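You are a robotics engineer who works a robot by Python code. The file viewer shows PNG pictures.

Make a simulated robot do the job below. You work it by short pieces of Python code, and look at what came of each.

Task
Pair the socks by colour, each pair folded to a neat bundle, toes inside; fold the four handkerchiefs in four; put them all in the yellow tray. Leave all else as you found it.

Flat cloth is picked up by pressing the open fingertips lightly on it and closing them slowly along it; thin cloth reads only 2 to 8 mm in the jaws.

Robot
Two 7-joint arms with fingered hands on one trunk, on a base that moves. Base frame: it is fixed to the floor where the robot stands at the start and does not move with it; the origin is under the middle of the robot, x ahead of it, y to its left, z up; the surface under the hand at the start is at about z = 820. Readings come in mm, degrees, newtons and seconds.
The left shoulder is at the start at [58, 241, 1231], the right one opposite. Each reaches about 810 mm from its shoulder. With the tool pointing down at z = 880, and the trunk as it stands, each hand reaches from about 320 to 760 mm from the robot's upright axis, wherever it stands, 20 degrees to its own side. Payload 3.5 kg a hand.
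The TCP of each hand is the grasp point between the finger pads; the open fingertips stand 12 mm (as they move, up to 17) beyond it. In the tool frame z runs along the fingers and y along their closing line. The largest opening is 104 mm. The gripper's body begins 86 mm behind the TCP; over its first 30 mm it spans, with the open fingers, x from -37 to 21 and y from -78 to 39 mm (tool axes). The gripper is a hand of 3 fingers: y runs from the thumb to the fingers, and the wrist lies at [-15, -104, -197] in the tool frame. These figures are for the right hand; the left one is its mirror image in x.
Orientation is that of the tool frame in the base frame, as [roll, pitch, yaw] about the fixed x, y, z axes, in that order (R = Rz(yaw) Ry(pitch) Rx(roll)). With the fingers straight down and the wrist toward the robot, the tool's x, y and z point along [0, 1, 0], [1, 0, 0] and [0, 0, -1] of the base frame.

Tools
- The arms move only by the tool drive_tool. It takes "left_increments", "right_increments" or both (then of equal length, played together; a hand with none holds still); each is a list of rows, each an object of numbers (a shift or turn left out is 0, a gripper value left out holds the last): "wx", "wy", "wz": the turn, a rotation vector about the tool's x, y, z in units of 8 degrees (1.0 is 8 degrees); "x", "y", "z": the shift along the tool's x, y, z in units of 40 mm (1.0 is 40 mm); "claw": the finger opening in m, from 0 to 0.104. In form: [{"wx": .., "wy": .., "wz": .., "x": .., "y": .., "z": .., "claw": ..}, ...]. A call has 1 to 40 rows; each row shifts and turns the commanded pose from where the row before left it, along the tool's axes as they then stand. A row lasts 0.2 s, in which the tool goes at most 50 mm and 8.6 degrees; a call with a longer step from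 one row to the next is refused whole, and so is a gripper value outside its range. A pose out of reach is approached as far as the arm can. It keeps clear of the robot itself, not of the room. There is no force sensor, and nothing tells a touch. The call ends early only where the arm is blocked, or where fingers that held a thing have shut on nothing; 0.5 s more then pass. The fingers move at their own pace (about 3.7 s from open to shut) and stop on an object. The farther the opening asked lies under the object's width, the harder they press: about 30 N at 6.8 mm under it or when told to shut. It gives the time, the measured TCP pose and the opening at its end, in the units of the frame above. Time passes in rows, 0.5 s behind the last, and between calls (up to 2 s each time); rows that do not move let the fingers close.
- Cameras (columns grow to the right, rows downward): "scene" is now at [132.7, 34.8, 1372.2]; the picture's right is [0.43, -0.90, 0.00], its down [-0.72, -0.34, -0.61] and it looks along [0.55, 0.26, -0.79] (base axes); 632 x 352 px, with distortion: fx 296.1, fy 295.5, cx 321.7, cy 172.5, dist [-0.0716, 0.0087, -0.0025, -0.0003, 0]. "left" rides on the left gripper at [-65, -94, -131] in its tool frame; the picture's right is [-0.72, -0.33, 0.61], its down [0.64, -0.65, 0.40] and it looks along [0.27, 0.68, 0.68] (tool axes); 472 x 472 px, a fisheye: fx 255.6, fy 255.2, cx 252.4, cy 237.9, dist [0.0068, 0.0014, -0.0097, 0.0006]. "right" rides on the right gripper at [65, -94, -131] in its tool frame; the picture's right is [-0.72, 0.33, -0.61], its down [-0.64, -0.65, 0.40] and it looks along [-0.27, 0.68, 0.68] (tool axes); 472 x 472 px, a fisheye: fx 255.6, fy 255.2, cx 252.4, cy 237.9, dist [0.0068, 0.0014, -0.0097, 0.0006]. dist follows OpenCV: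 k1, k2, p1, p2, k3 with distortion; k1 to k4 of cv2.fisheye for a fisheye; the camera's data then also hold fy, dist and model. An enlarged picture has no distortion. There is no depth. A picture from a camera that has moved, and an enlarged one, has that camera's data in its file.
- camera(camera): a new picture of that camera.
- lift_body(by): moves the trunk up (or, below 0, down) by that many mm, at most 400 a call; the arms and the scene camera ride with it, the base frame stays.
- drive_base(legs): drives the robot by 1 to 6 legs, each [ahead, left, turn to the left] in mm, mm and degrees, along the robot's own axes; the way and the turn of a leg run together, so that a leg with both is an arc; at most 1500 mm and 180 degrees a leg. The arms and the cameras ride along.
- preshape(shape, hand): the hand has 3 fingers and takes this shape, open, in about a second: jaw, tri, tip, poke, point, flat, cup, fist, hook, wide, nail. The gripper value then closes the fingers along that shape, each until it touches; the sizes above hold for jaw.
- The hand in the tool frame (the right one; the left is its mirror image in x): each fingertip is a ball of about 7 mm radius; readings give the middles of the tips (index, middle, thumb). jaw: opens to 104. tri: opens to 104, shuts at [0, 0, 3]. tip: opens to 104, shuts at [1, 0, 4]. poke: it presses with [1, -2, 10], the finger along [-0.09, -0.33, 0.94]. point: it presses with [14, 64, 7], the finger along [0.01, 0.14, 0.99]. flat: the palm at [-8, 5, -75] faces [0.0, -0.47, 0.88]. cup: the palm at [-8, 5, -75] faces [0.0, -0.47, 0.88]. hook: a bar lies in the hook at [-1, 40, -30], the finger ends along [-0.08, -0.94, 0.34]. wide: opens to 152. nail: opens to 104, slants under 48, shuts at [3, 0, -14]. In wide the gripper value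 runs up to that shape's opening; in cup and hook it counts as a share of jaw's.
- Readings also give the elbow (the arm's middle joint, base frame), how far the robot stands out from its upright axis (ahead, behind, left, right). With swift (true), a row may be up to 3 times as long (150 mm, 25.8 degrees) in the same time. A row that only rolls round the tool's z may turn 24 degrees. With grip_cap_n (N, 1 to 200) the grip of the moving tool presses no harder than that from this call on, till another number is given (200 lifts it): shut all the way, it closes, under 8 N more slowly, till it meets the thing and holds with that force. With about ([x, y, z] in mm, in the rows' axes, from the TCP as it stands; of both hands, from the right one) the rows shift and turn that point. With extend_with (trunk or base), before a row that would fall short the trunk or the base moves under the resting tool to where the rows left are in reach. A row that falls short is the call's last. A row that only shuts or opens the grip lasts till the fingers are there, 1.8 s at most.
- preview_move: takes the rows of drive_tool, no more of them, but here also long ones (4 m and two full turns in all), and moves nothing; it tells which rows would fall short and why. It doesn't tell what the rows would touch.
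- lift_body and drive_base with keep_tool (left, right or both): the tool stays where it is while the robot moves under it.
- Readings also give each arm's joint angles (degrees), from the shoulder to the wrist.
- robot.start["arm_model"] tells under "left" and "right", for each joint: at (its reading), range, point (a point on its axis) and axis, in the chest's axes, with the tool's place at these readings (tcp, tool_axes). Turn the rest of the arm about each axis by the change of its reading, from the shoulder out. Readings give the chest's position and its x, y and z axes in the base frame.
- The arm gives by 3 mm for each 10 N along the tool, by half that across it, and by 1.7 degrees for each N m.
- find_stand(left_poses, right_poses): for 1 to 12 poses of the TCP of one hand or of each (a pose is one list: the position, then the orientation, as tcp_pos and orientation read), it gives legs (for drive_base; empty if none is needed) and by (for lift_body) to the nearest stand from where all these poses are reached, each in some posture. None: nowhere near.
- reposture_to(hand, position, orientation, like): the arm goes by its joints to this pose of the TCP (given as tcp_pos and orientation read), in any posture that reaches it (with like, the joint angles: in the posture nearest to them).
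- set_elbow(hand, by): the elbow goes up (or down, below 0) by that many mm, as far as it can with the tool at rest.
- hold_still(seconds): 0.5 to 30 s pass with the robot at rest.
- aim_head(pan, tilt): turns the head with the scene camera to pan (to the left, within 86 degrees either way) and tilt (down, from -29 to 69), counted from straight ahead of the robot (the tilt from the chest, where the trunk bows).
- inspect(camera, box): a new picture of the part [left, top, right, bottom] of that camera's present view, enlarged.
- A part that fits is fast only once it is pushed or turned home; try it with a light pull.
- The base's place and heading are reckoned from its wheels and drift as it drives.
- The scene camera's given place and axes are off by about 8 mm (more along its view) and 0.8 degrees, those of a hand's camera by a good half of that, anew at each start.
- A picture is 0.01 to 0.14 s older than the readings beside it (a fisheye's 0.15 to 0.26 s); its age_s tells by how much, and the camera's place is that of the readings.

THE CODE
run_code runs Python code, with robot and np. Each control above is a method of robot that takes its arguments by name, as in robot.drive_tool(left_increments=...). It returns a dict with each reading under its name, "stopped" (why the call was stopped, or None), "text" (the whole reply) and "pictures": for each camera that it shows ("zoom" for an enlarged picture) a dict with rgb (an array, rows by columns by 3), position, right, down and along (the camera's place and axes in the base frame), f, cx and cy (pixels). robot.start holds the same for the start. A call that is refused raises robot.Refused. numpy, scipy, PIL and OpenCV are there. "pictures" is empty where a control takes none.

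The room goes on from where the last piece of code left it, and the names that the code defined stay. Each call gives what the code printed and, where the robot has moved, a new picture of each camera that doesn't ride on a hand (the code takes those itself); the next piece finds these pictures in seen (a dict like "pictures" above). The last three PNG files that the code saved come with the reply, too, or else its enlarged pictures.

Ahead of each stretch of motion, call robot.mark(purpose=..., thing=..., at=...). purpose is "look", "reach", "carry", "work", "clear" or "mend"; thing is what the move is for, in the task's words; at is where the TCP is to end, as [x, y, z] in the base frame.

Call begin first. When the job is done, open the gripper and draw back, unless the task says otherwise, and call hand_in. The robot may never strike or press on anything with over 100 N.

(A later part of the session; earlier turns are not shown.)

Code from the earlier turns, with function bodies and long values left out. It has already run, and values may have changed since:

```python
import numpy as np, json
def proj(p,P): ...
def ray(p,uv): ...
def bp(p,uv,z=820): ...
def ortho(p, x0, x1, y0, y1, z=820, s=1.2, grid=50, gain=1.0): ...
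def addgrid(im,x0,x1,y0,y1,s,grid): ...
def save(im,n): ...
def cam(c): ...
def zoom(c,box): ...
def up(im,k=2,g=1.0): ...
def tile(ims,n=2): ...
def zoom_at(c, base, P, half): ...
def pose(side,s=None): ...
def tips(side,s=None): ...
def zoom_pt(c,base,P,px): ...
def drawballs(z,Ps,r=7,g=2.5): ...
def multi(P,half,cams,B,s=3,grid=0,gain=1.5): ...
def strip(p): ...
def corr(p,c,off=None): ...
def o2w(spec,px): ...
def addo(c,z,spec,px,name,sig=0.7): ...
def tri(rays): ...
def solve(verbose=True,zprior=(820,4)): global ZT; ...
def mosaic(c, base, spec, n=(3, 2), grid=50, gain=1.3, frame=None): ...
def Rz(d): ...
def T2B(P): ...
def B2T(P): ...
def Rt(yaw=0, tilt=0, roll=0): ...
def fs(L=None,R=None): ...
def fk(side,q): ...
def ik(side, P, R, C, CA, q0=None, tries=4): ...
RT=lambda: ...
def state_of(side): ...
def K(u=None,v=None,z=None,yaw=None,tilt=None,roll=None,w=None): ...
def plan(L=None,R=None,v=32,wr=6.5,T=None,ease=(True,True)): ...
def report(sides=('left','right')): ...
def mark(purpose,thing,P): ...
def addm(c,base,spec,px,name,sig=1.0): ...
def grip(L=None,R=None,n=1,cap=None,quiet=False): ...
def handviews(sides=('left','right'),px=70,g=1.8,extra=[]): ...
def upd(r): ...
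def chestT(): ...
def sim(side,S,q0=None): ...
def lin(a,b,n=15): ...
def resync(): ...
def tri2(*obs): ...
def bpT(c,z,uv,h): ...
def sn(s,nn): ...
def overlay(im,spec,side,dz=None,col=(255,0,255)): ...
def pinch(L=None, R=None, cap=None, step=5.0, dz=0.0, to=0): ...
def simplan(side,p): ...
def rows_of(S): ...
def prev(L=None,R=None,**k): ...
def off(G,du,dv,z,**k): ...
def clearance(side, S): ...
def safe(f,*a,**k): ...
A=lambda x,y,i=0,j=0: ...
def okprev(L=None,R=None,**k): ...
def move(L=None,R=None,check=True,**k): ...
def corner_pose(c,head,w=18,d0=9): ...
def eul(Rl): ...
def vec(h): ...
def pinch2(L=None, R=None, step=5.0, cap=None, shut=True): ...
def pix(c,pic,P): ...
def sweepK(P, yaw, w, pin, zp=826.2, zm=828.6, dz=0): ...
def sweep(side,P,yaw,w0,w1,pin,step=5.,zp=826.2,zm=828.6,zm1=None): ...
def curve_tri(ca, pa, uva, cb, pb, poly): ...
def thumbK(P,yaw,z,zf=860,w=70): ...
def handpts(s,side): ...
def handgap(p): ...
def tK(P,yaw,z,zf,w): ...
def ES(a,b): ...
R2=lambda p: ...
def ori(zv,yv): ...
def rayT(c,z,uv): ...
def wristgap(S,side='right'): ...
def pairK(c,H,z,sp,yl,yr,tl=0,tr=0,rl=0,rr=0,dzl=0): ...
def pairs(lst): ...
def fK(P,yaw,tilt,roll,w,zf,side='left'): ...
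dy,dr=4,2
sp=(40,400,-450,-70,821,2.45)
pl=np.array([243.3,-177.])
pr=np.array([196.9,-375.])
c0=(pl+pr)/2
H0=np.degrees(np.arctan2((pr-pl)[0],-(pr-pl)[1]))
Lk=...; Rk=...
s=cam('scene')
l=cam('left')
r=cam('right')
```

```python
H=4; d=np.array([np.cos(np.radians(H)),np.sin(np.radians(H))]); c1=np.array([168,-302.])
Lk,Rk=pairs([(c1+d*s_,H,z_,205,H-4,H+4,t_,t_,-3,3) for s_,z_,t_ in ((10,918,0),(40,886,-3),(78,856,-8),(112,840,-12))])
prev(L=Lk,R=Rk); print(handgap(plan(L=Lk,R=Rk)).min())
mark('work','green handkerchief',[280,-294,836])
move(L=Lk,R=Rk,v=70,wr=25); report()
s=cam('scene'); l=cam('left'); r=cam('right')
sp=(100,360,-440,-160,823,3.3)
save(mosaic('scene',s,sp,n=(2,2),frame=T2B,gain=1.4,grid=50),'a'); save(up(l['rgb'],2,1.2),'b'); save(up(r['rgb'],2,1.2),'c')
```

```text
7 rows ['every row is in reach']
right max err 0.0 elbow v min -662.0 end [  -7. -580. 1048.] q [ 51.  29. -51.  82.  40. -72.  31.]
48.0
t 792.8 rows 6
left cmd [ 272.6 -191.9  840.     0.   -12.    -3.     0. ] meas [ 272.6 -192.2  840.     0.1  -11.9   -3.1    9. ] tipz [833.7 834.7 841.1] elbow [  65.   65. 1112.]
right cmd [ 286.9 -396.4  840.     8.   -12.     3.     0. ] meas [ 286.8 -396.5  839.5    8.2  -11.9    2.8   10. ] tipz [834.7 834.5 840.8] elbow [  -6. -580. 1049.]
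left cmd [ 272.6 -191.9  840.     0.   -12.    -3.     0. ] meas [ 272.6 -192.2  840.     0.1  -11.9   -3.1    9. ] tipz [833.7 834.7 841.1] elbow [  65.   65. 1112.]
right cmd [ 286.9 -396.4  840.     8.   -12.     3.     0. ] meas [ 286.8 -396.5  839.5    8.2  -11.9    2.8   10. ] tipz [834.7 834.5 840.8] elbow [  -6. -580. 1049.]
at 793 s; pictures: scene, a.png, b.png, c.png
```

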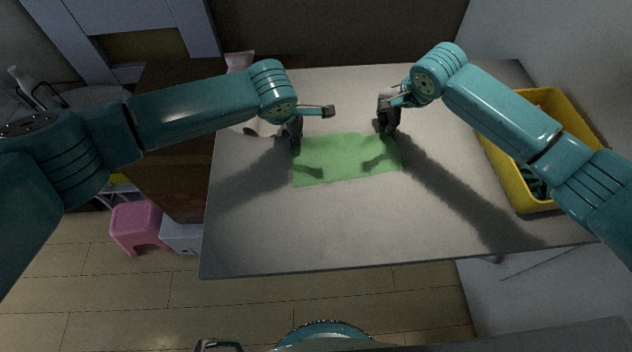

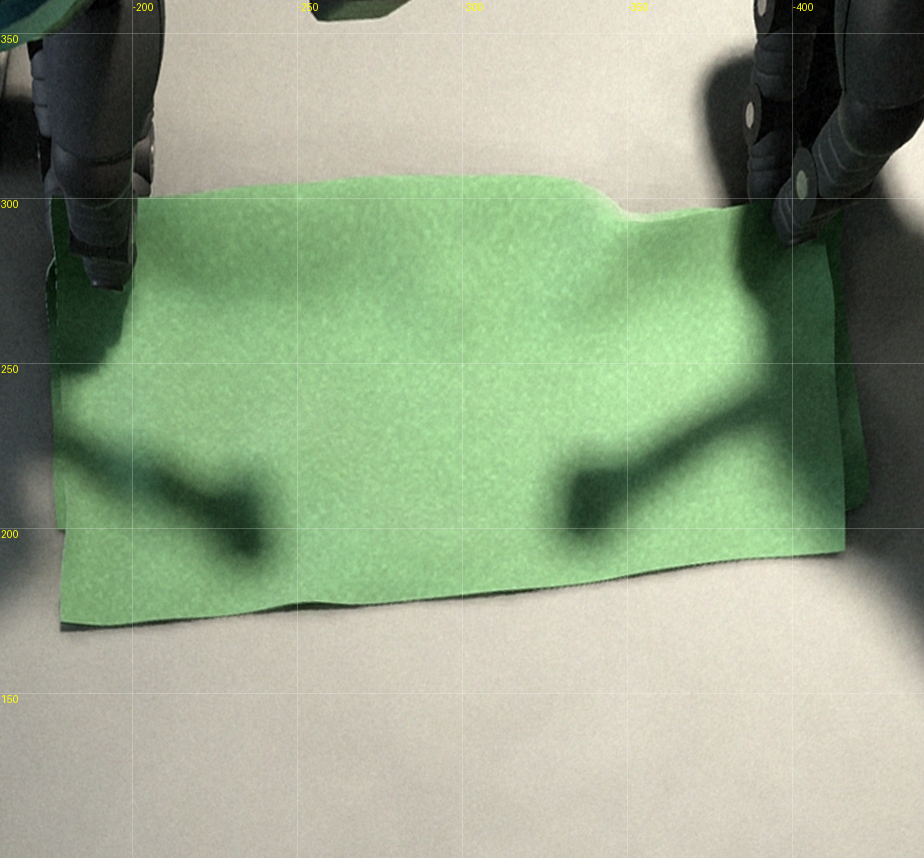

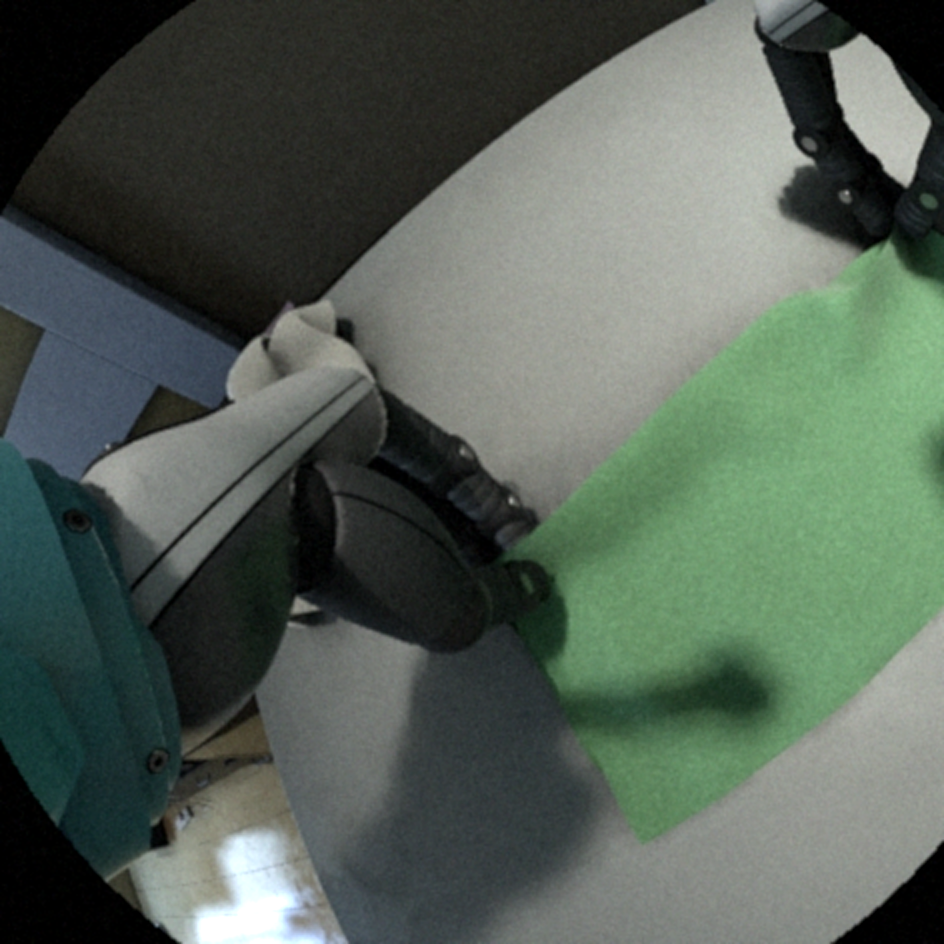

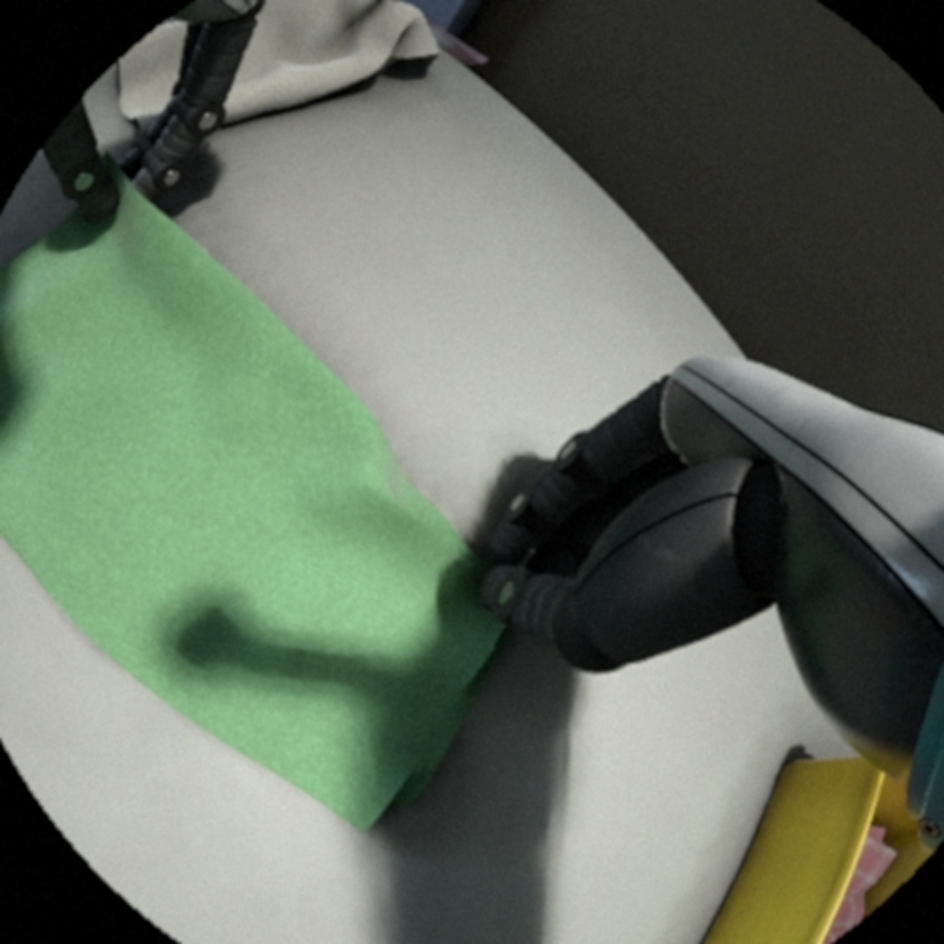

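```python
za=zoom_at('scene',s,T2B([215,-180,823]),26); zb=zoom_at('scene',s,T2B([230,-415,823]),26); zc=zoom_at('right',r,T2B([225,-410,823]),45)
save(up(za['rgb'],2,1.9),'a'); save(up(zb['rgb'],2,2.2),'b'); save(up(zc['rgb'],2,2.0),'c')
```

```text
at 793 s; pictures: a.png, b.png, c.png
```

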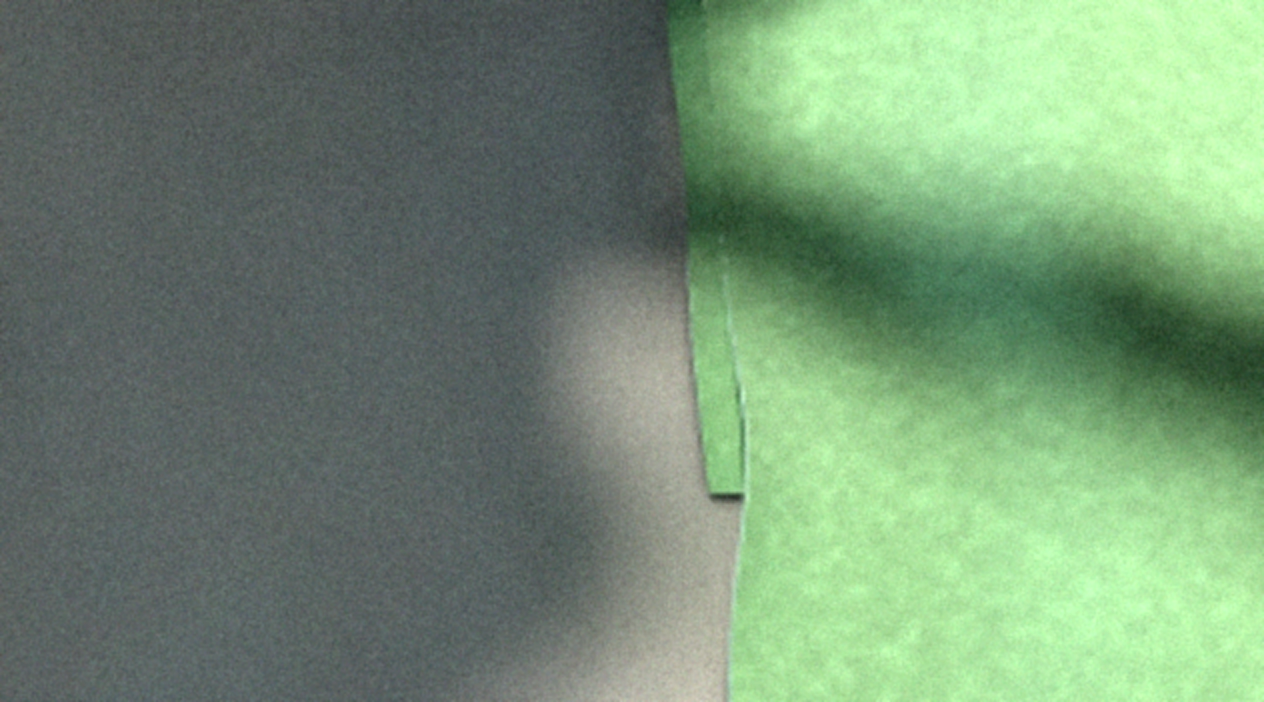

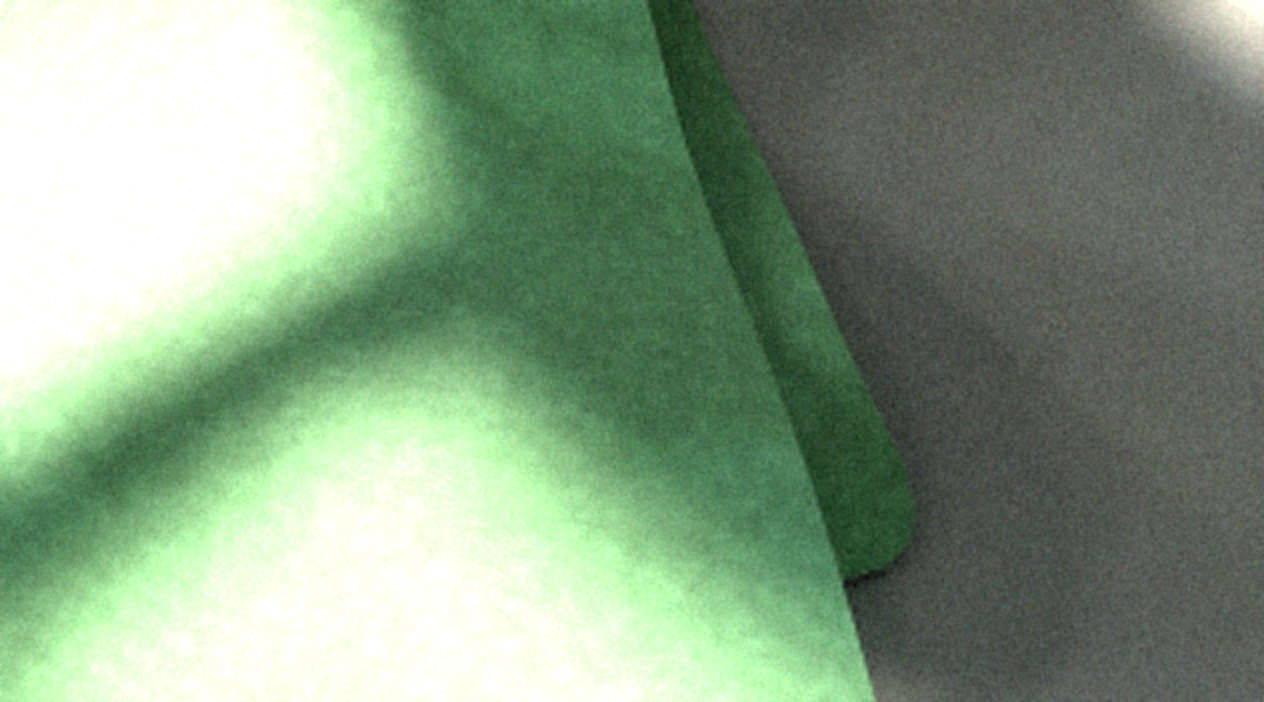

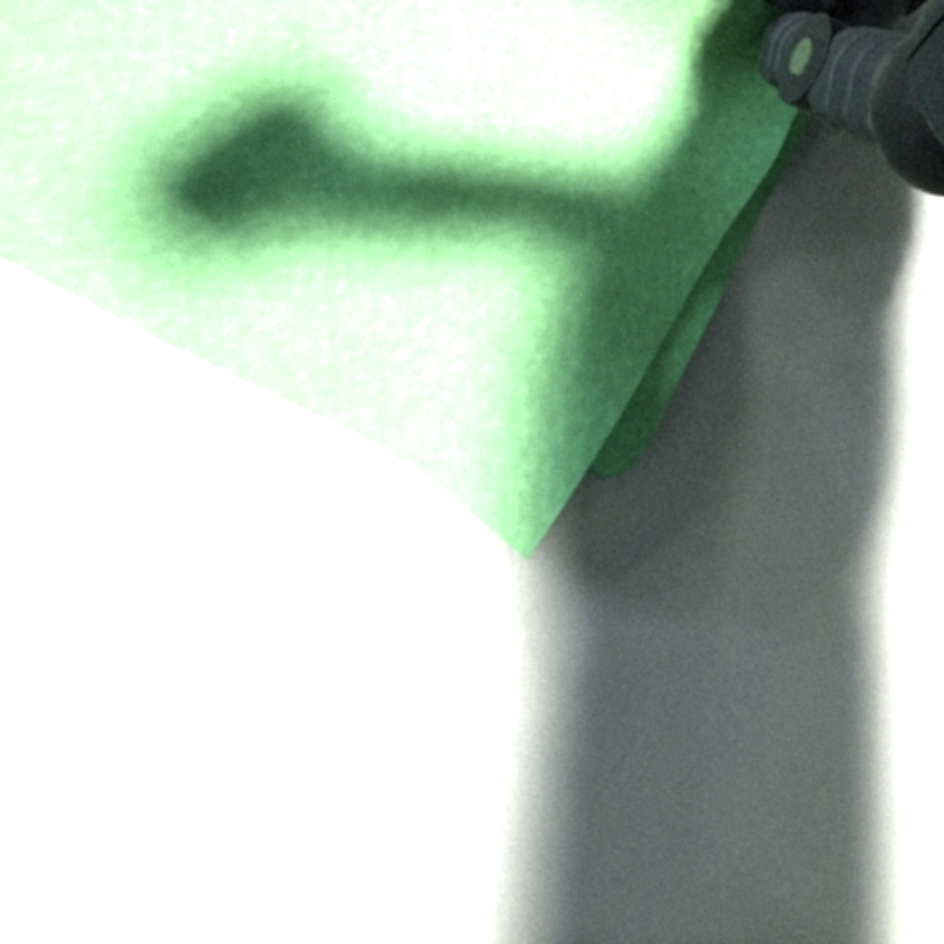

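```python
Lk=[K(298,-197,850,2,-6,-3),K(322,-203,839,2,-6,-3)]; Rk=[K(308,-401.7,850,8,-6,3),K(327,-408,839,6,-6,3)]
prev(L=Lk,R=Rk); print(handgap(plan(L=Lk,R=Rk)).min())
move(L=Lk,R=Rk,v=55); report()
s=cam('scene'); l=cam('left'); r=cam('right')
sp=(140,400,-450,-170,823,3.3)
save(mosaic('scene',s,sp,n=(2,2),frame=T2B,gain=1.4,grid=50),'a'); save(up(l['rgb'],2,1.2),'b'); save(up(r['rgb'],2,1.2),'c')
```

```text
4 rows ['every row is in reach']
right max err 0.4 elbow v min -586.0 end [  -0. -574. 1051.] q [ 52.  28. -50.  75.  37. -64.  30.]
45.0
t 794.1 rows 3
left cmd [ 322. -203.  839.    2.   -6.   -3.    0.] meas [ 321.6 -203.2  839.1    1.8   -6.1   -3.     9. ] tipz [833.7 834.9 839.9] elbow [  67.   32. 1112.]
right cmd [ 327. -408.  839.    6.   -6.    3.    0.] meas [ 326.5 -407.9  838.7    6.1   -6.2    3.    10. ] tipz [834.9 834.6 839.6] elbow [   0. -573. 1050.]
left cmd [ 322. -203.  839.    2.   -6.   -3.    0.] meas [ 321.6 -203.2  839.1    1.8   -6.1   -3.     9. ] tipz [833.7 834.9 839.9] elbow [  67.   32. 1112.]
right cmd [ 327. -408.  839.    6.   -6.    3.    0.] meas [ 326.5 -407.9  838.7    6.1   -6.2    3.    10. ] tipz [834.9 834.6 839.6] elbow [   0. -573. 1050.]
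at 794 s; pictures: scene, a.png, b.png, c.png
```

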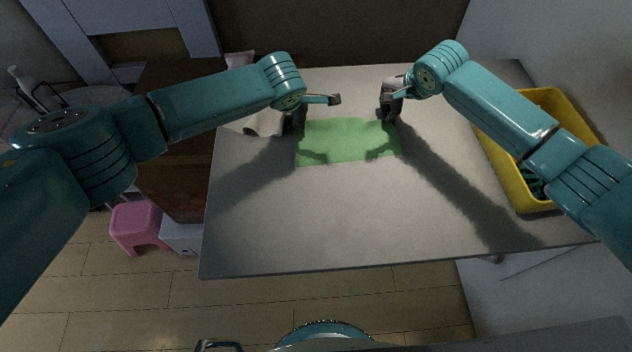

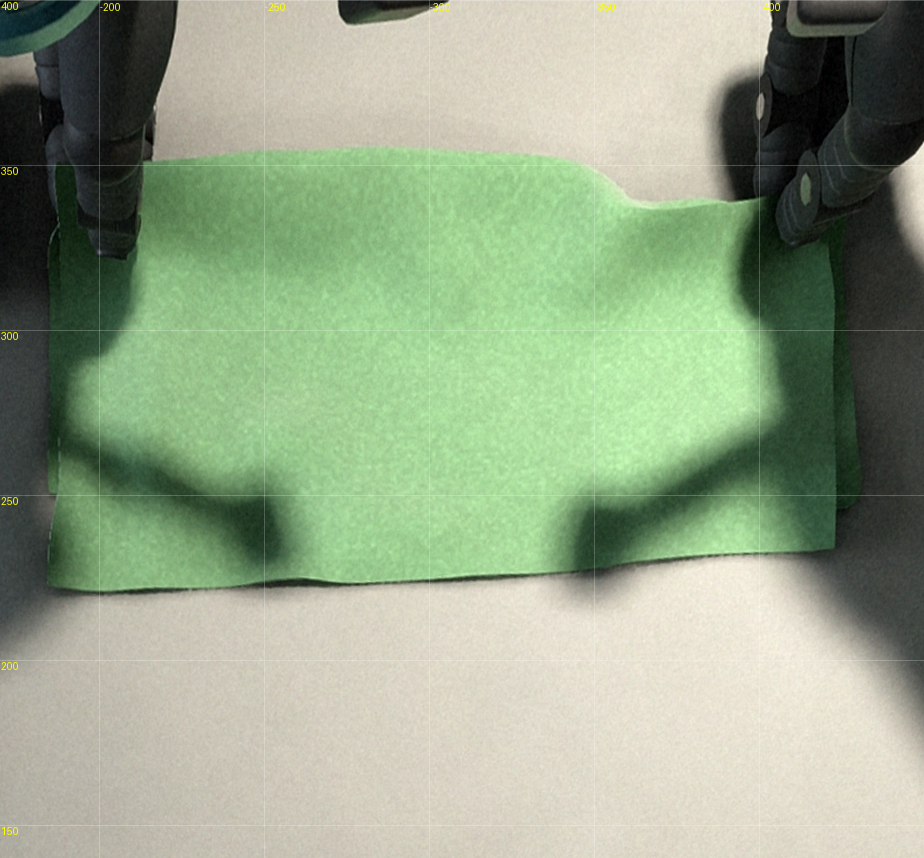

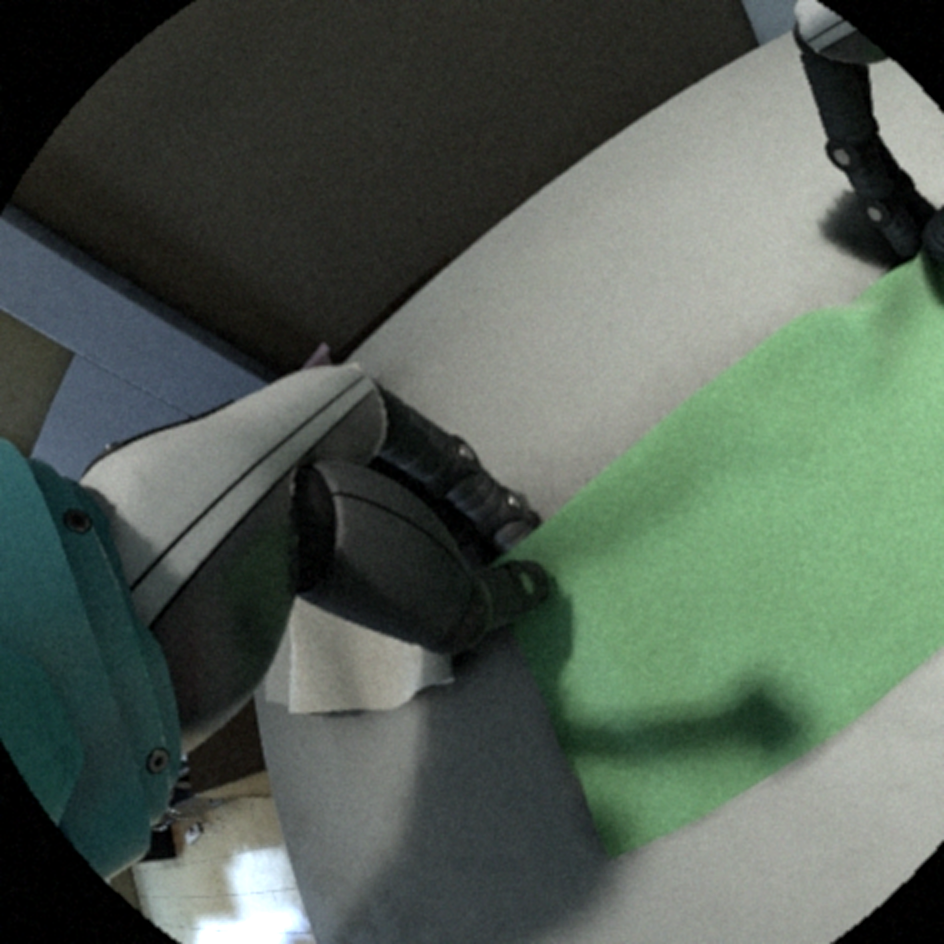

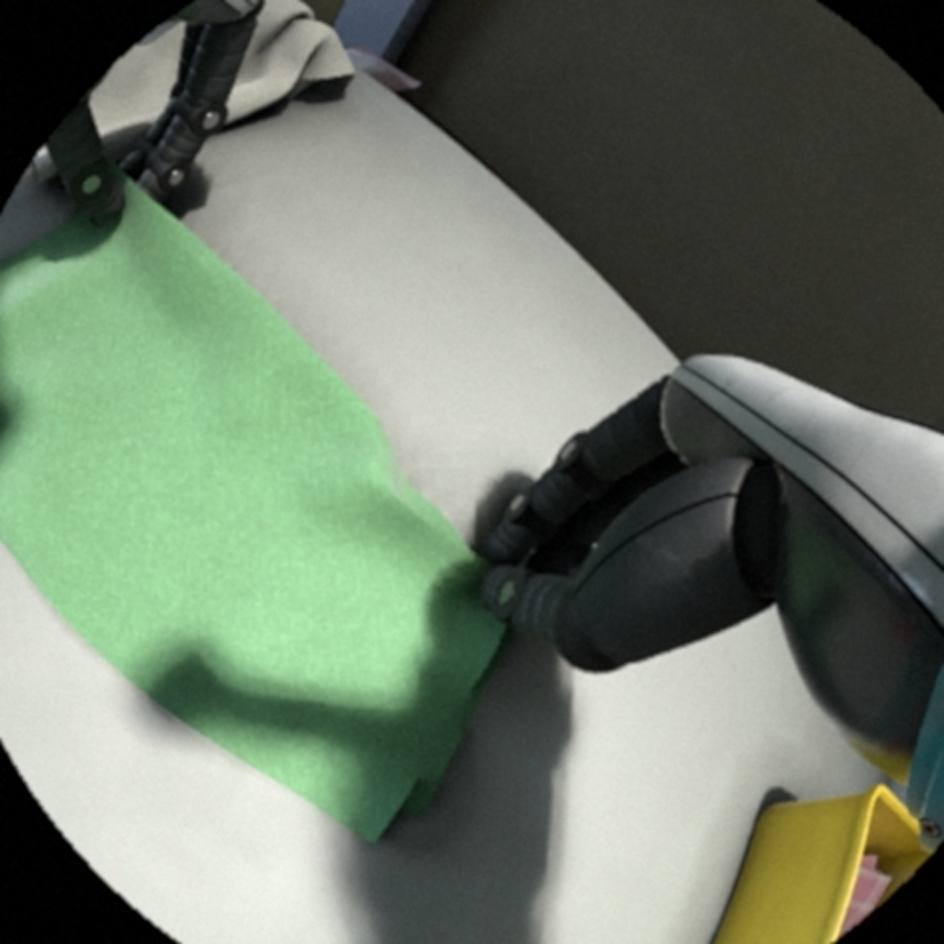

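```python
mark('work','green handkerchief',[150,-305,838])
Lk,Rk=pairs([((c_,-306),2,z_,205,-2,6,t_,t_,-3,3) for c_,z_,t_ in ((316,880,-3),(300,940,0))])
move(L=Lk,R=Rk,v=80)
s0=cam('scene'); l0=cam('left'); r0=cam('right')
save(tile([up(l0['rgb'],1,1.3),up(r0['rgb'],1,1.3)],2),'a')
z=zoom_at('scene',s0,T2B([300,-306,880]),50); save(up(z['rgb'],2,1.5),'b')
```

```text
t 795.4 rows 3
left cmd [ 296.4 -203.6  940.    -2.     0.    -3.     0. ] meas [ 296.  -203.6  939.7   -1.8   -0.1   -3.     9. ] tipz [935.4 935.8 940.2] elbow [  77.   79. 1154.]
right cmd [ 303.6 -408.4  940.     6.     0.     3.     0. ] meas [ 303.2 -408.4  939.5    6.    -0.1    3.    10. ] tipz [936.7 936.5 940. ] elbow [ -12. -612. 1068.]
at 797 s; pictures: scene, a.png, b.png
```

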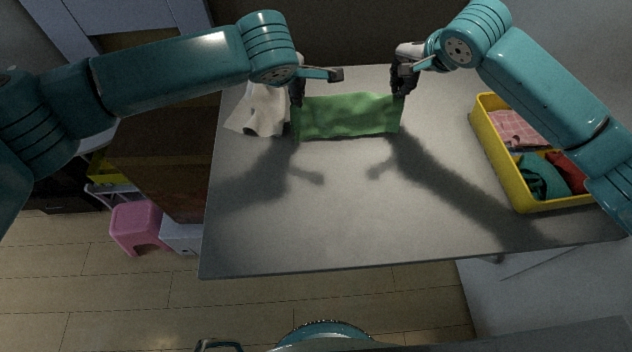

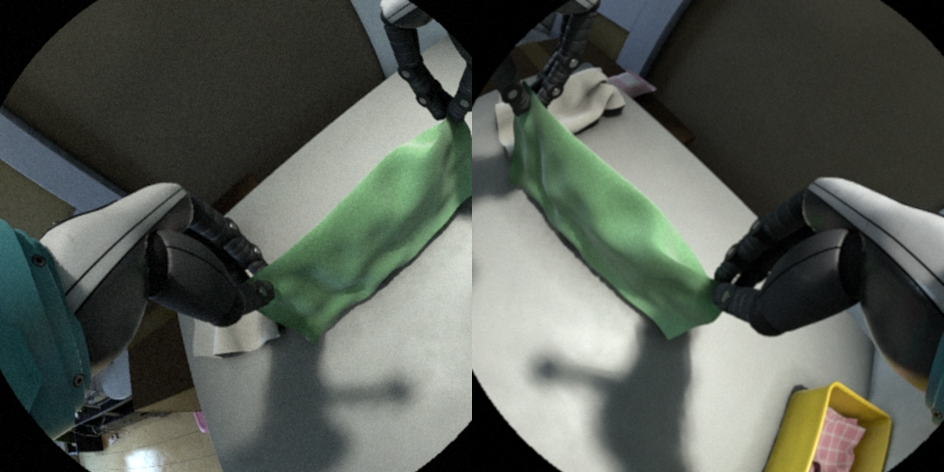

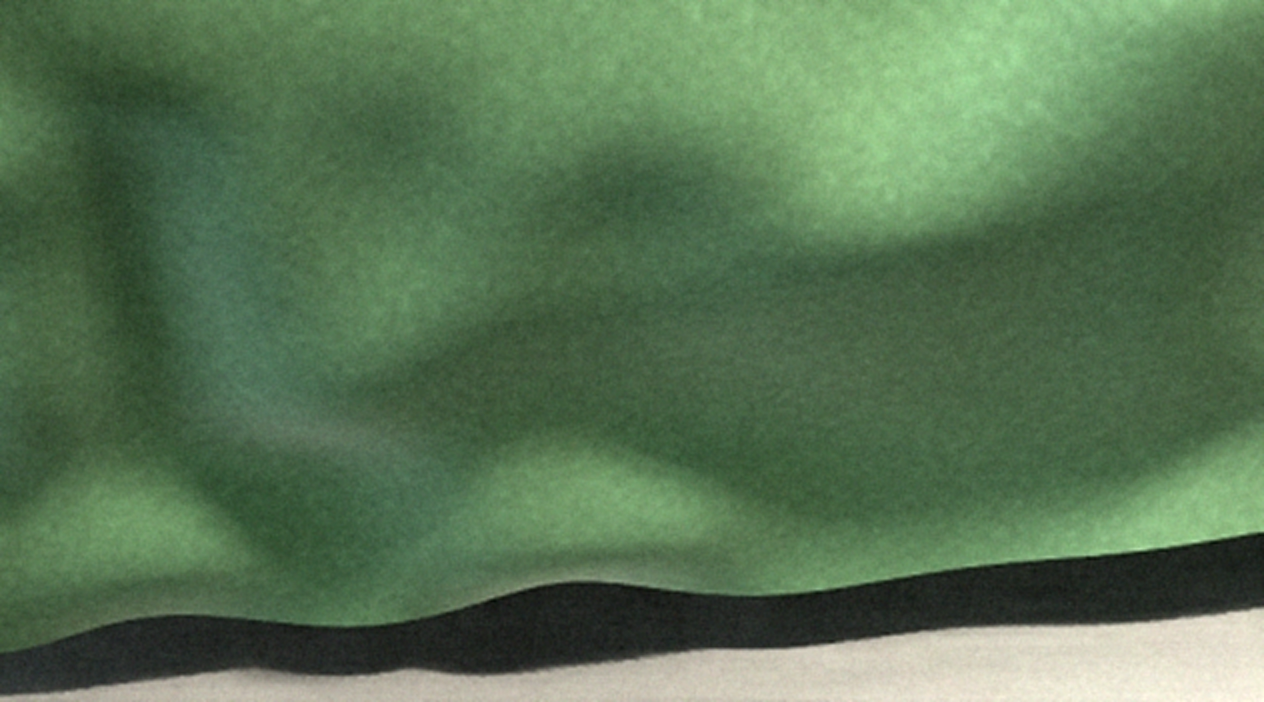

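```python
H=3; d=np.array([np.cos(np.radians(H)),np.sin(np.radians(H))]); c1=np.array([112,-312.])
Lk,Rk=pairs([(c1,H,941,205,H-4,H+4,0,0,-3,3)])
L2,R2_=pairs([(c1+d*s_,H,z_,205,H-4,H+4,t_,t_,-3,3) for s_,z_,t_ in ((18,922,-2),(62,909,-6),(100,886,-8),(132,860,-10),(160,839,-10))])
prev(L=Lk+L2,R=Rk+R2_)
mark('work','green handkerchief',[272,-304,838])
move(L=Lk,R=Rk,v=120)
move(L=L2,R=R2_,v=70); report()
s=cam('scene'); l=cam('left'); r=cam('right')
sp=(100,360,-450,-170,823,3.3)
save(mosaic('scene',s,sp,n=(2,2),frame=T2B,gain=1.6,grid=50),'a'); save(up(l['rgb'],2,1.2),'b'); save(up(r['rgb'],2,1.2),'c')
```

```text
14 rows ['every row is in reach']
right max err 0.4 elbow v min -691.0 end [ -21. -595. 1043.] q [ 48.  32. -50.  87.  38. -71.  34.]
t 799.1 rows 6
left cmd [ 106.6 -209.6  941.    -1.     0.    -3.     0. ] meas [ 106.5 -209.7  941.5   -0.7    0.3   -2.9    9. ] tipz [937.3 937.7 942. ] elbow [  66.   89. 1123.]
right cmd [ 117.4 -414.4  941.     7.     0.     3.     0. ] meas [ 116.9 -414.6  940.9    7.     0.3    3.    10. ] tipz [938.2 938.  941.4] elbow [-113. -693. 1075.]
t 801.3 rows 7
left cmd [ 266.4 -201.3  839.    -1.   -10.    -3.     0. ] meas [ 266.6 -201.   839.2   -0.8   -9.9   -2.7    9. ] tipz [833.2 833.7 840.2] elbow [  65.   64. 1109.]
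right cmd [ 277.1 -406.   839.     7.   -10.     3.     0. ] meas [ 277.1 -405.6  838.6    7.    -9.9    3.1   10. ] tipz [834.2 833.9 839.8] elbow [ -21. -595. 1042.]
left cmd [ 266.4 -201.3  839.    -1.   -10.    -3.     0. ] meas [ 266.6 -201.   839.2   -0.8   -9.9   -2.7    9. ] tipz [833.2 833.7 840.2] elbow [  65.   64. 1109.]
right cmd [ 277.1 -406.   839.     7.   -10.     3.     0. ] meas [ 277.1 -405.6  838.6    7.    -9.9    3.1   10. ] tipz [834.2 833.9 839.8] elbow [ -21. -595. 1042.]
at 801 s; pictures: scene, a.png, b.png, c.png
```

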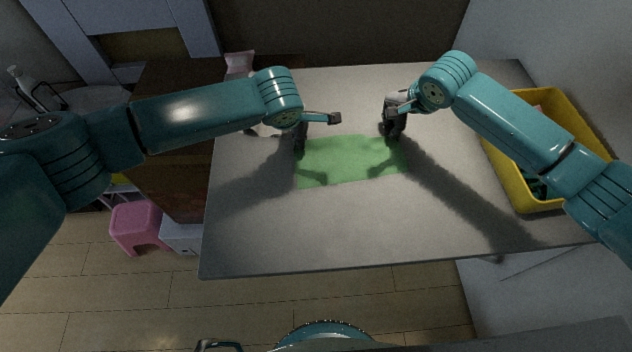

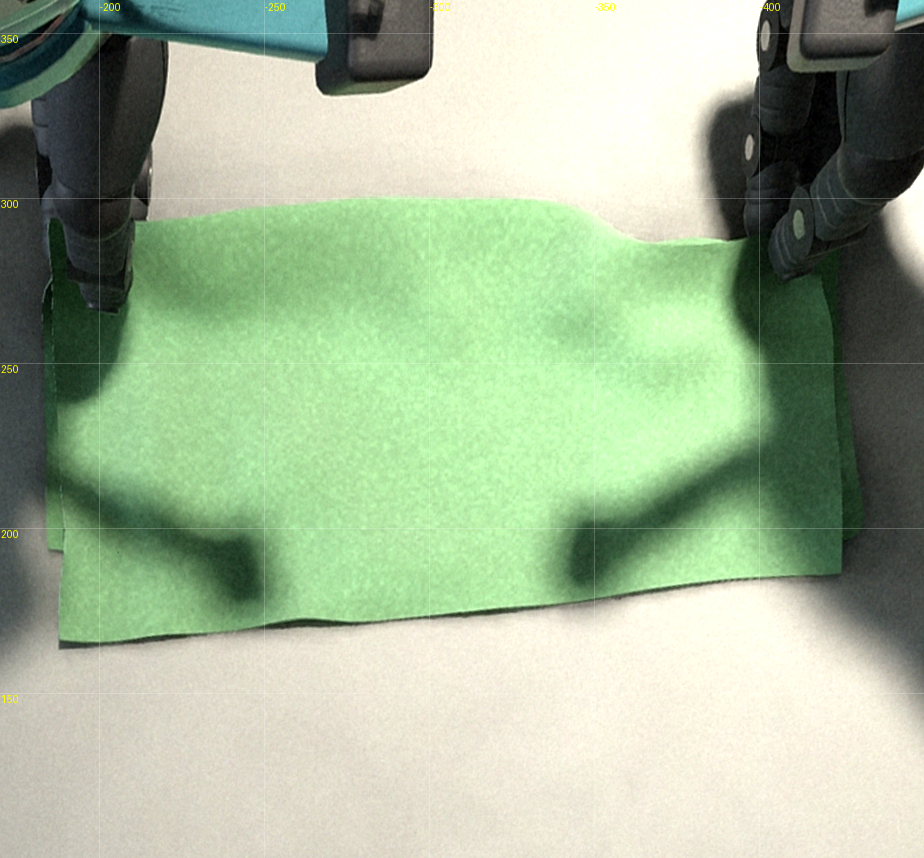

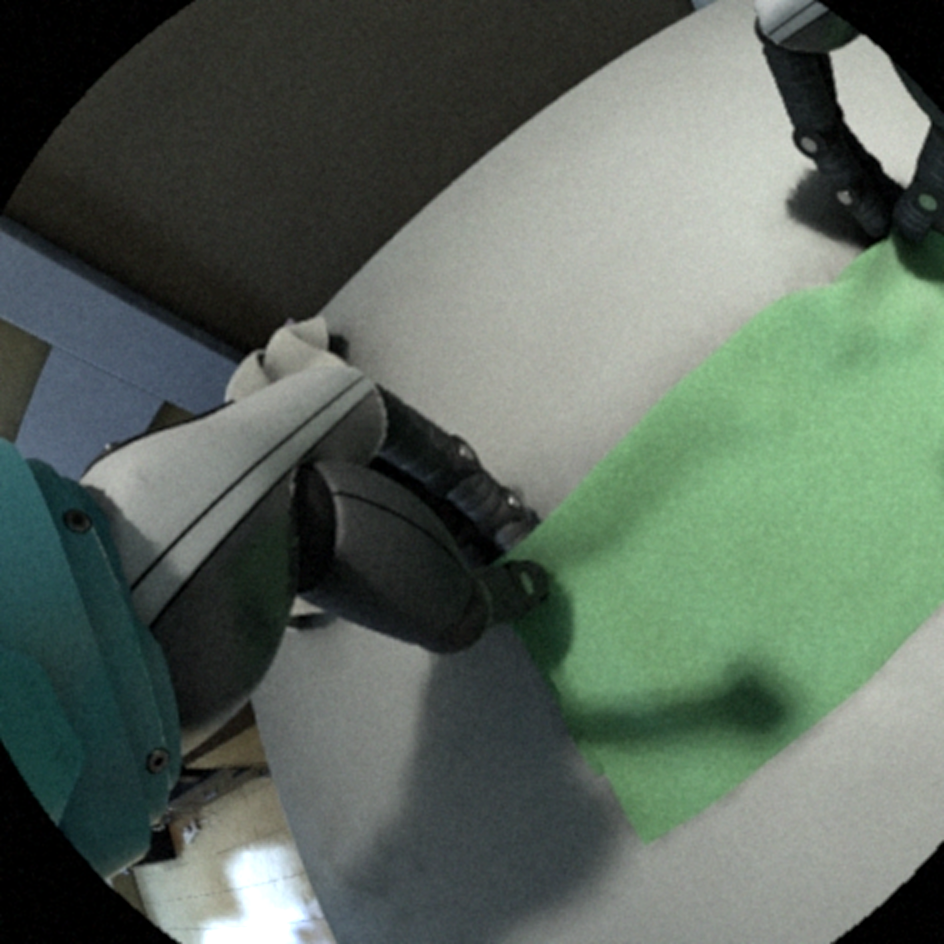

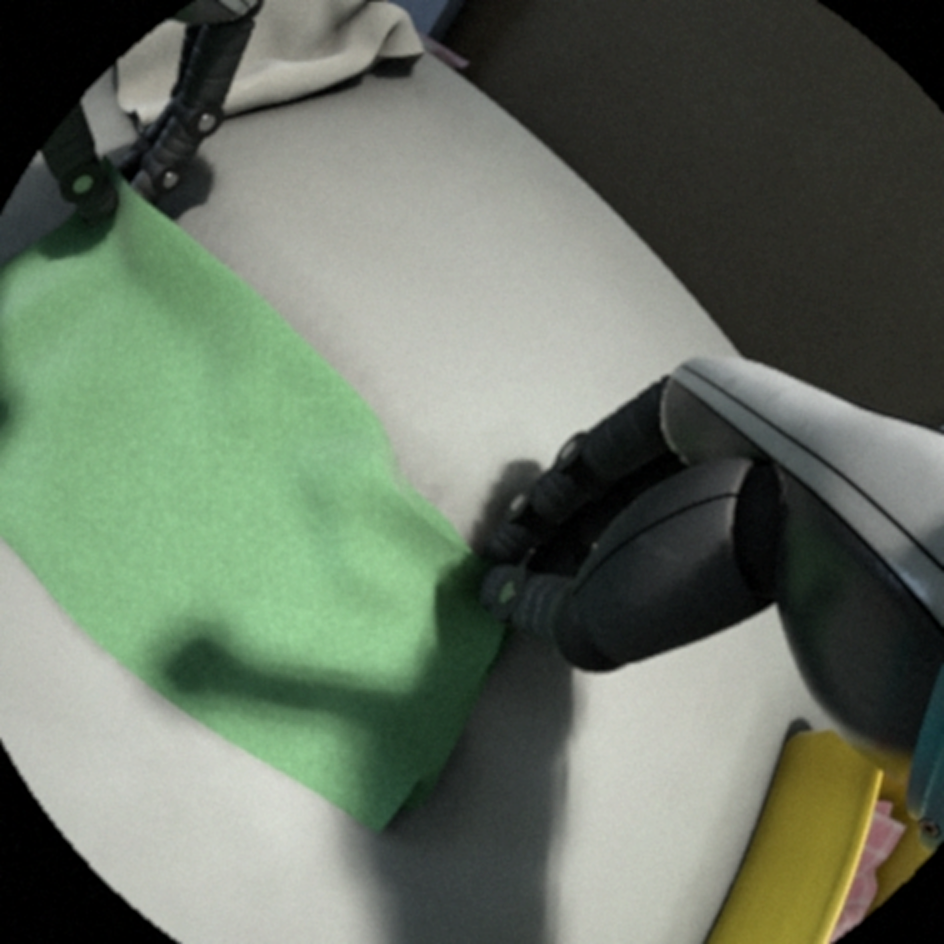

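```python
mark('clear','green handkerchief',[280,-304,880])
move(L=[K(269,-201.3,834,-1,-4,-2)],R=[K(280,-406,834,7,-4,2)],v=30); report()
pinch2(L=(-1,30),R=(-1,30)); report()
Lk=[K(z=862,w=32),K(235,-90,940,-30,0,-5,w=36)]; Rk=[K(z=862,w=32),K(245,-372,905,-35,0,0,w=50)]
print(handgap(plan(L=Lk,R=Rk)).min()); prev(L=Lk,R=Rk)
```

```text
t 802.4 rows 3
left cmd [ 269.  -201.3  834.    -1.    -4.    -2.     0. ] meas [ 269.3 -202.   834.5   -0.9   -4.    -2.     9. ] tipz [829.4 830.1 835.2] elbow [  61.   67. 1102.]
right cmd [ 280. -406.  834.    7.   -4.    2.    0.] meas [ 279.2 -405.7  834.7    6.9   -4.1    2.    10. ] tipz [831.1 831.2 835.5] elbow [ -34. -602. 1035.]
left cmd [ 269.  -201.3  834.    -1.    -4.    -2.     0. ] meas [ 269.3 -202.   834.5   -0.9   -4.    -2.     9. ] tipz [829.4 830.1 835.2] elbow [  61.   67. 1102.]
right cmd [ 280. -406.  834.    7.   -4.    2.    0.] meas [ 279.2 -405.7  834.7    6.9   -4.1    2.    10. ] tipz [831.1 831.2 835.5] elbow [ -34. -602. 1035.]
t 804.2
left cmd [ 284.  -201.6  834.    -1.    -4.    -2.    30. ] meas [ 284.6 -202.   834.3   -0.9   -4.    -2.    31.2] tipz [829.8 828.  832.9] elbow [  64.   59. 1107.]
right cmd [ 294.9 -404.2  834.     7.    -4.     2.    30. ] meas [ 294.8 -404.5  833.7    6.9   -4.1    2.    31. ] tipz [828.4 826.9 831.4] elbow [ -25. -592. 1037.]
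left cmd [ 284.  -201.6  834.    -1.    -4.    -2.    30. ] meas [ 284.6 -202.   834.3   -0.9   -4.    -2.    31.2] tipz [829.8 828.  832.9] elbow [  64.   59. 1107.]
right cmd [ 294.9 -404.2  834.     7.    -4.     2.    30. ] meas [ 294.8 -404.5  833.7    6.9   -4.1    2.    31. ] tipz [828.4 826.9 831.4] elbow [ -25. -592. 1037.]
44.0
9 rows ['every row is in reach']
right max err 0.5 elbow v min -598.0 end [ -11. -538. 1020.] q [  46.   20.  -51.  103.    6. -108.   79.]
at 804 s; pictures: scene
```

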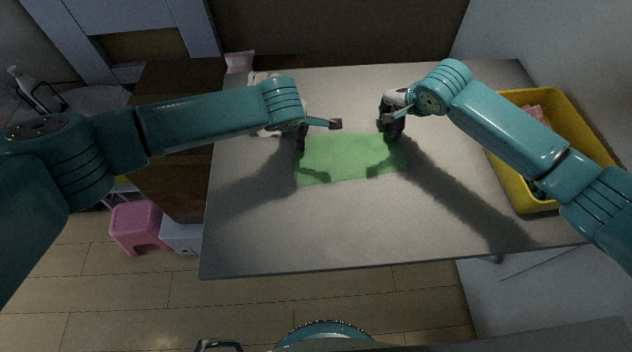

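```python
DU,DV=52,12
def transfer(dz=10,du=0,dv=0):
    return [K(214+du,-520+dv,985+dz,-70,-10,3),K(215+du,-600+dv,978+dz,-86,-20,6),K(215+du,-668+dv,962+dz,-90,-25,6),K(215+du,-714+dv,928+dz,-90,-25,5),K(215+du,-748+dv,895+dz,-90,-22,3),K(214+du,-769+dv,860+dz,-88,-10,0)]
for yw in (-87,93):
    Rk=[K(z=862,w=32),K(250,-350,895,(yw+7)/2,0,0,w=50),K(235,-310,860,yw,1.5,0,56),K(235,-310,830,yw,1.5,0,56),K(235,-330,975,yw,0,0)]+transfer(10,DU,DV)
    print(yw); prev(R=Rk); print(wristgap(plan(R=Rk)['right'][1]).min())
```

```text
-87
40 rows ['right hand would fall short: row 10, 11, 12, 13, 14, 15, 16, 17, 18, 30, 31, 32, 33, 34, 35, 36, 37 (row 10: the arm would meet the other arm; short by 3.0 mm and 3.0 degrees; another posture of the arm reaches the last pose; with extend_with the robot looks for a place from which the rows are in reach)']
  at right [ 248. -345.  895.  -45.    0.    0.]
right max err 57.8 elbow v min -598.0 end [  20. -531. 1051.] q [ 54.  12.  35.  57. -40. -85.  50.]
98.0
93
59 rows ['every row is in reach']
right max err 0.5 elbow v min -692.0 end [ -27. -670. 1126.] q [ 63.  50. -58.  57.  43. -84.  93.]
98.0
at 804 s; pictures: scene
```

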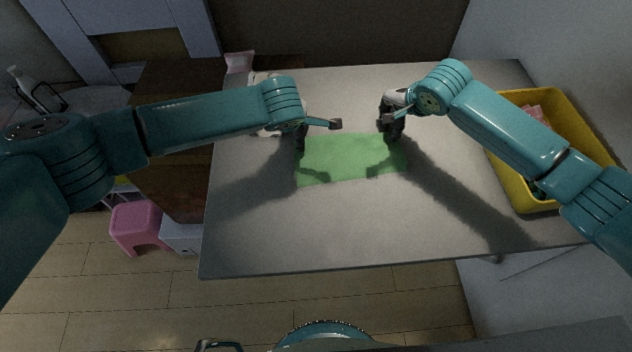

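```python
yw=-87
Lk=[K(z=862,w=32),K(262,-90,915,-5,5,0,w=34),K(255,-15,930,-10,10,0,w=34),K(),K()]+[K()]*6
Rk=[K(z=862,w=32),K(258,-375,895,-25,0,0,w=50),K(235,-310,860,yw,1.5,0,56),K(235,-310,830,yw,1.5,0,56),K(235,-330,975,yw,0,0)]+transfer(10,DU,DV)
prev(L=Lk,R=Rk); print(handgap(plan(L=Lk,R=Rk)).min())
```

```text
40 rows ['every row is in reach']
right max err 57.8 elbow v min -598.0 end [  20. -531. 1051.] q [ 54.  12.  35.  57. -40. -85.  50.]
44.0
at 804 s; pictures: scene
```

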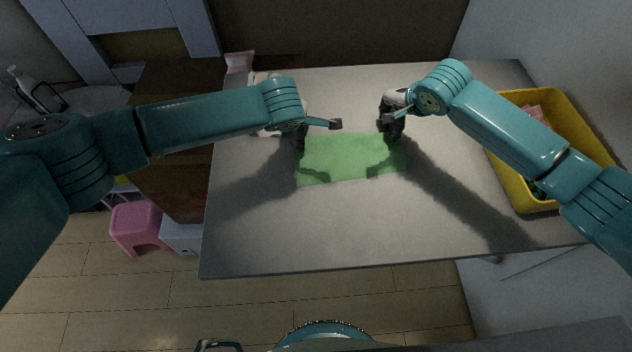

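```python
Lk=[K(z=862,w=32),K(262,-100,912,-5,5,0,w=34),K(250,-30,925,-10,12,0,w=34)]
Rk=[K(z=862,w=32),K(262,-365,885,50,0,0,w=50),K(236,-308,866,93,1.5,0,56)]
print(handgap(plan(L=Lk,R=Rk)).min())
mark('reach','green handkerchief',[236,-308,831])
move(L=Lk,R=Rk,v=110,wr=45); report()
s=cam('scene'); l=cam('left'); r=cam('right')
sp=(100,360,-450,-170,823,3.3)
save(mosaic('scene',s,sp,n=(2,2),frame=T2B,gain=1.5,grid=50),'a'); save(mosaic('right',r,sp,n=(2,2),frame=T2B,gain=1.3,grid=50),'b'); save(up(l['rgb'],2,1.2),'c')
```

```text
44.0
t 809.7 rows 26
left cmd [250. -30. 925. -10.  12.   0.  34.] meas [250.6 -30.2 925.1 -10.   11.9   0.1  34.8] tipz [927.4 925.7 917.2] elbow [ -17.  249. 1159.]
right cmd [ 236.  -308.   866.    93.     1.5    0.    56. ] meas [ 236.  -308.   866.    92.9    1.4   -0.2   53.8] tipz [862.2 863.  861.6] elbow [  18. -564. 1067.]
left cmd [250. -30. 925. -10.  12.   0.  34.] meas [250.6 -30.2 925.1 -10.   11.9   0.1  34.8] tipz [927.4 925.7 917.2] elbow [ -17.  249. 1159.]
right cmd [ 236.  -308.   866.    93.     1.5    0.    56. ] meas [ 236.  -308.   866.    92.9    1.4   -0.2   53.8] tipz [862.2 863.  861.6] elbow [  18. -564. 1067.]
at 810 s; pictures: scene, a.png, b.png, c.png
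```

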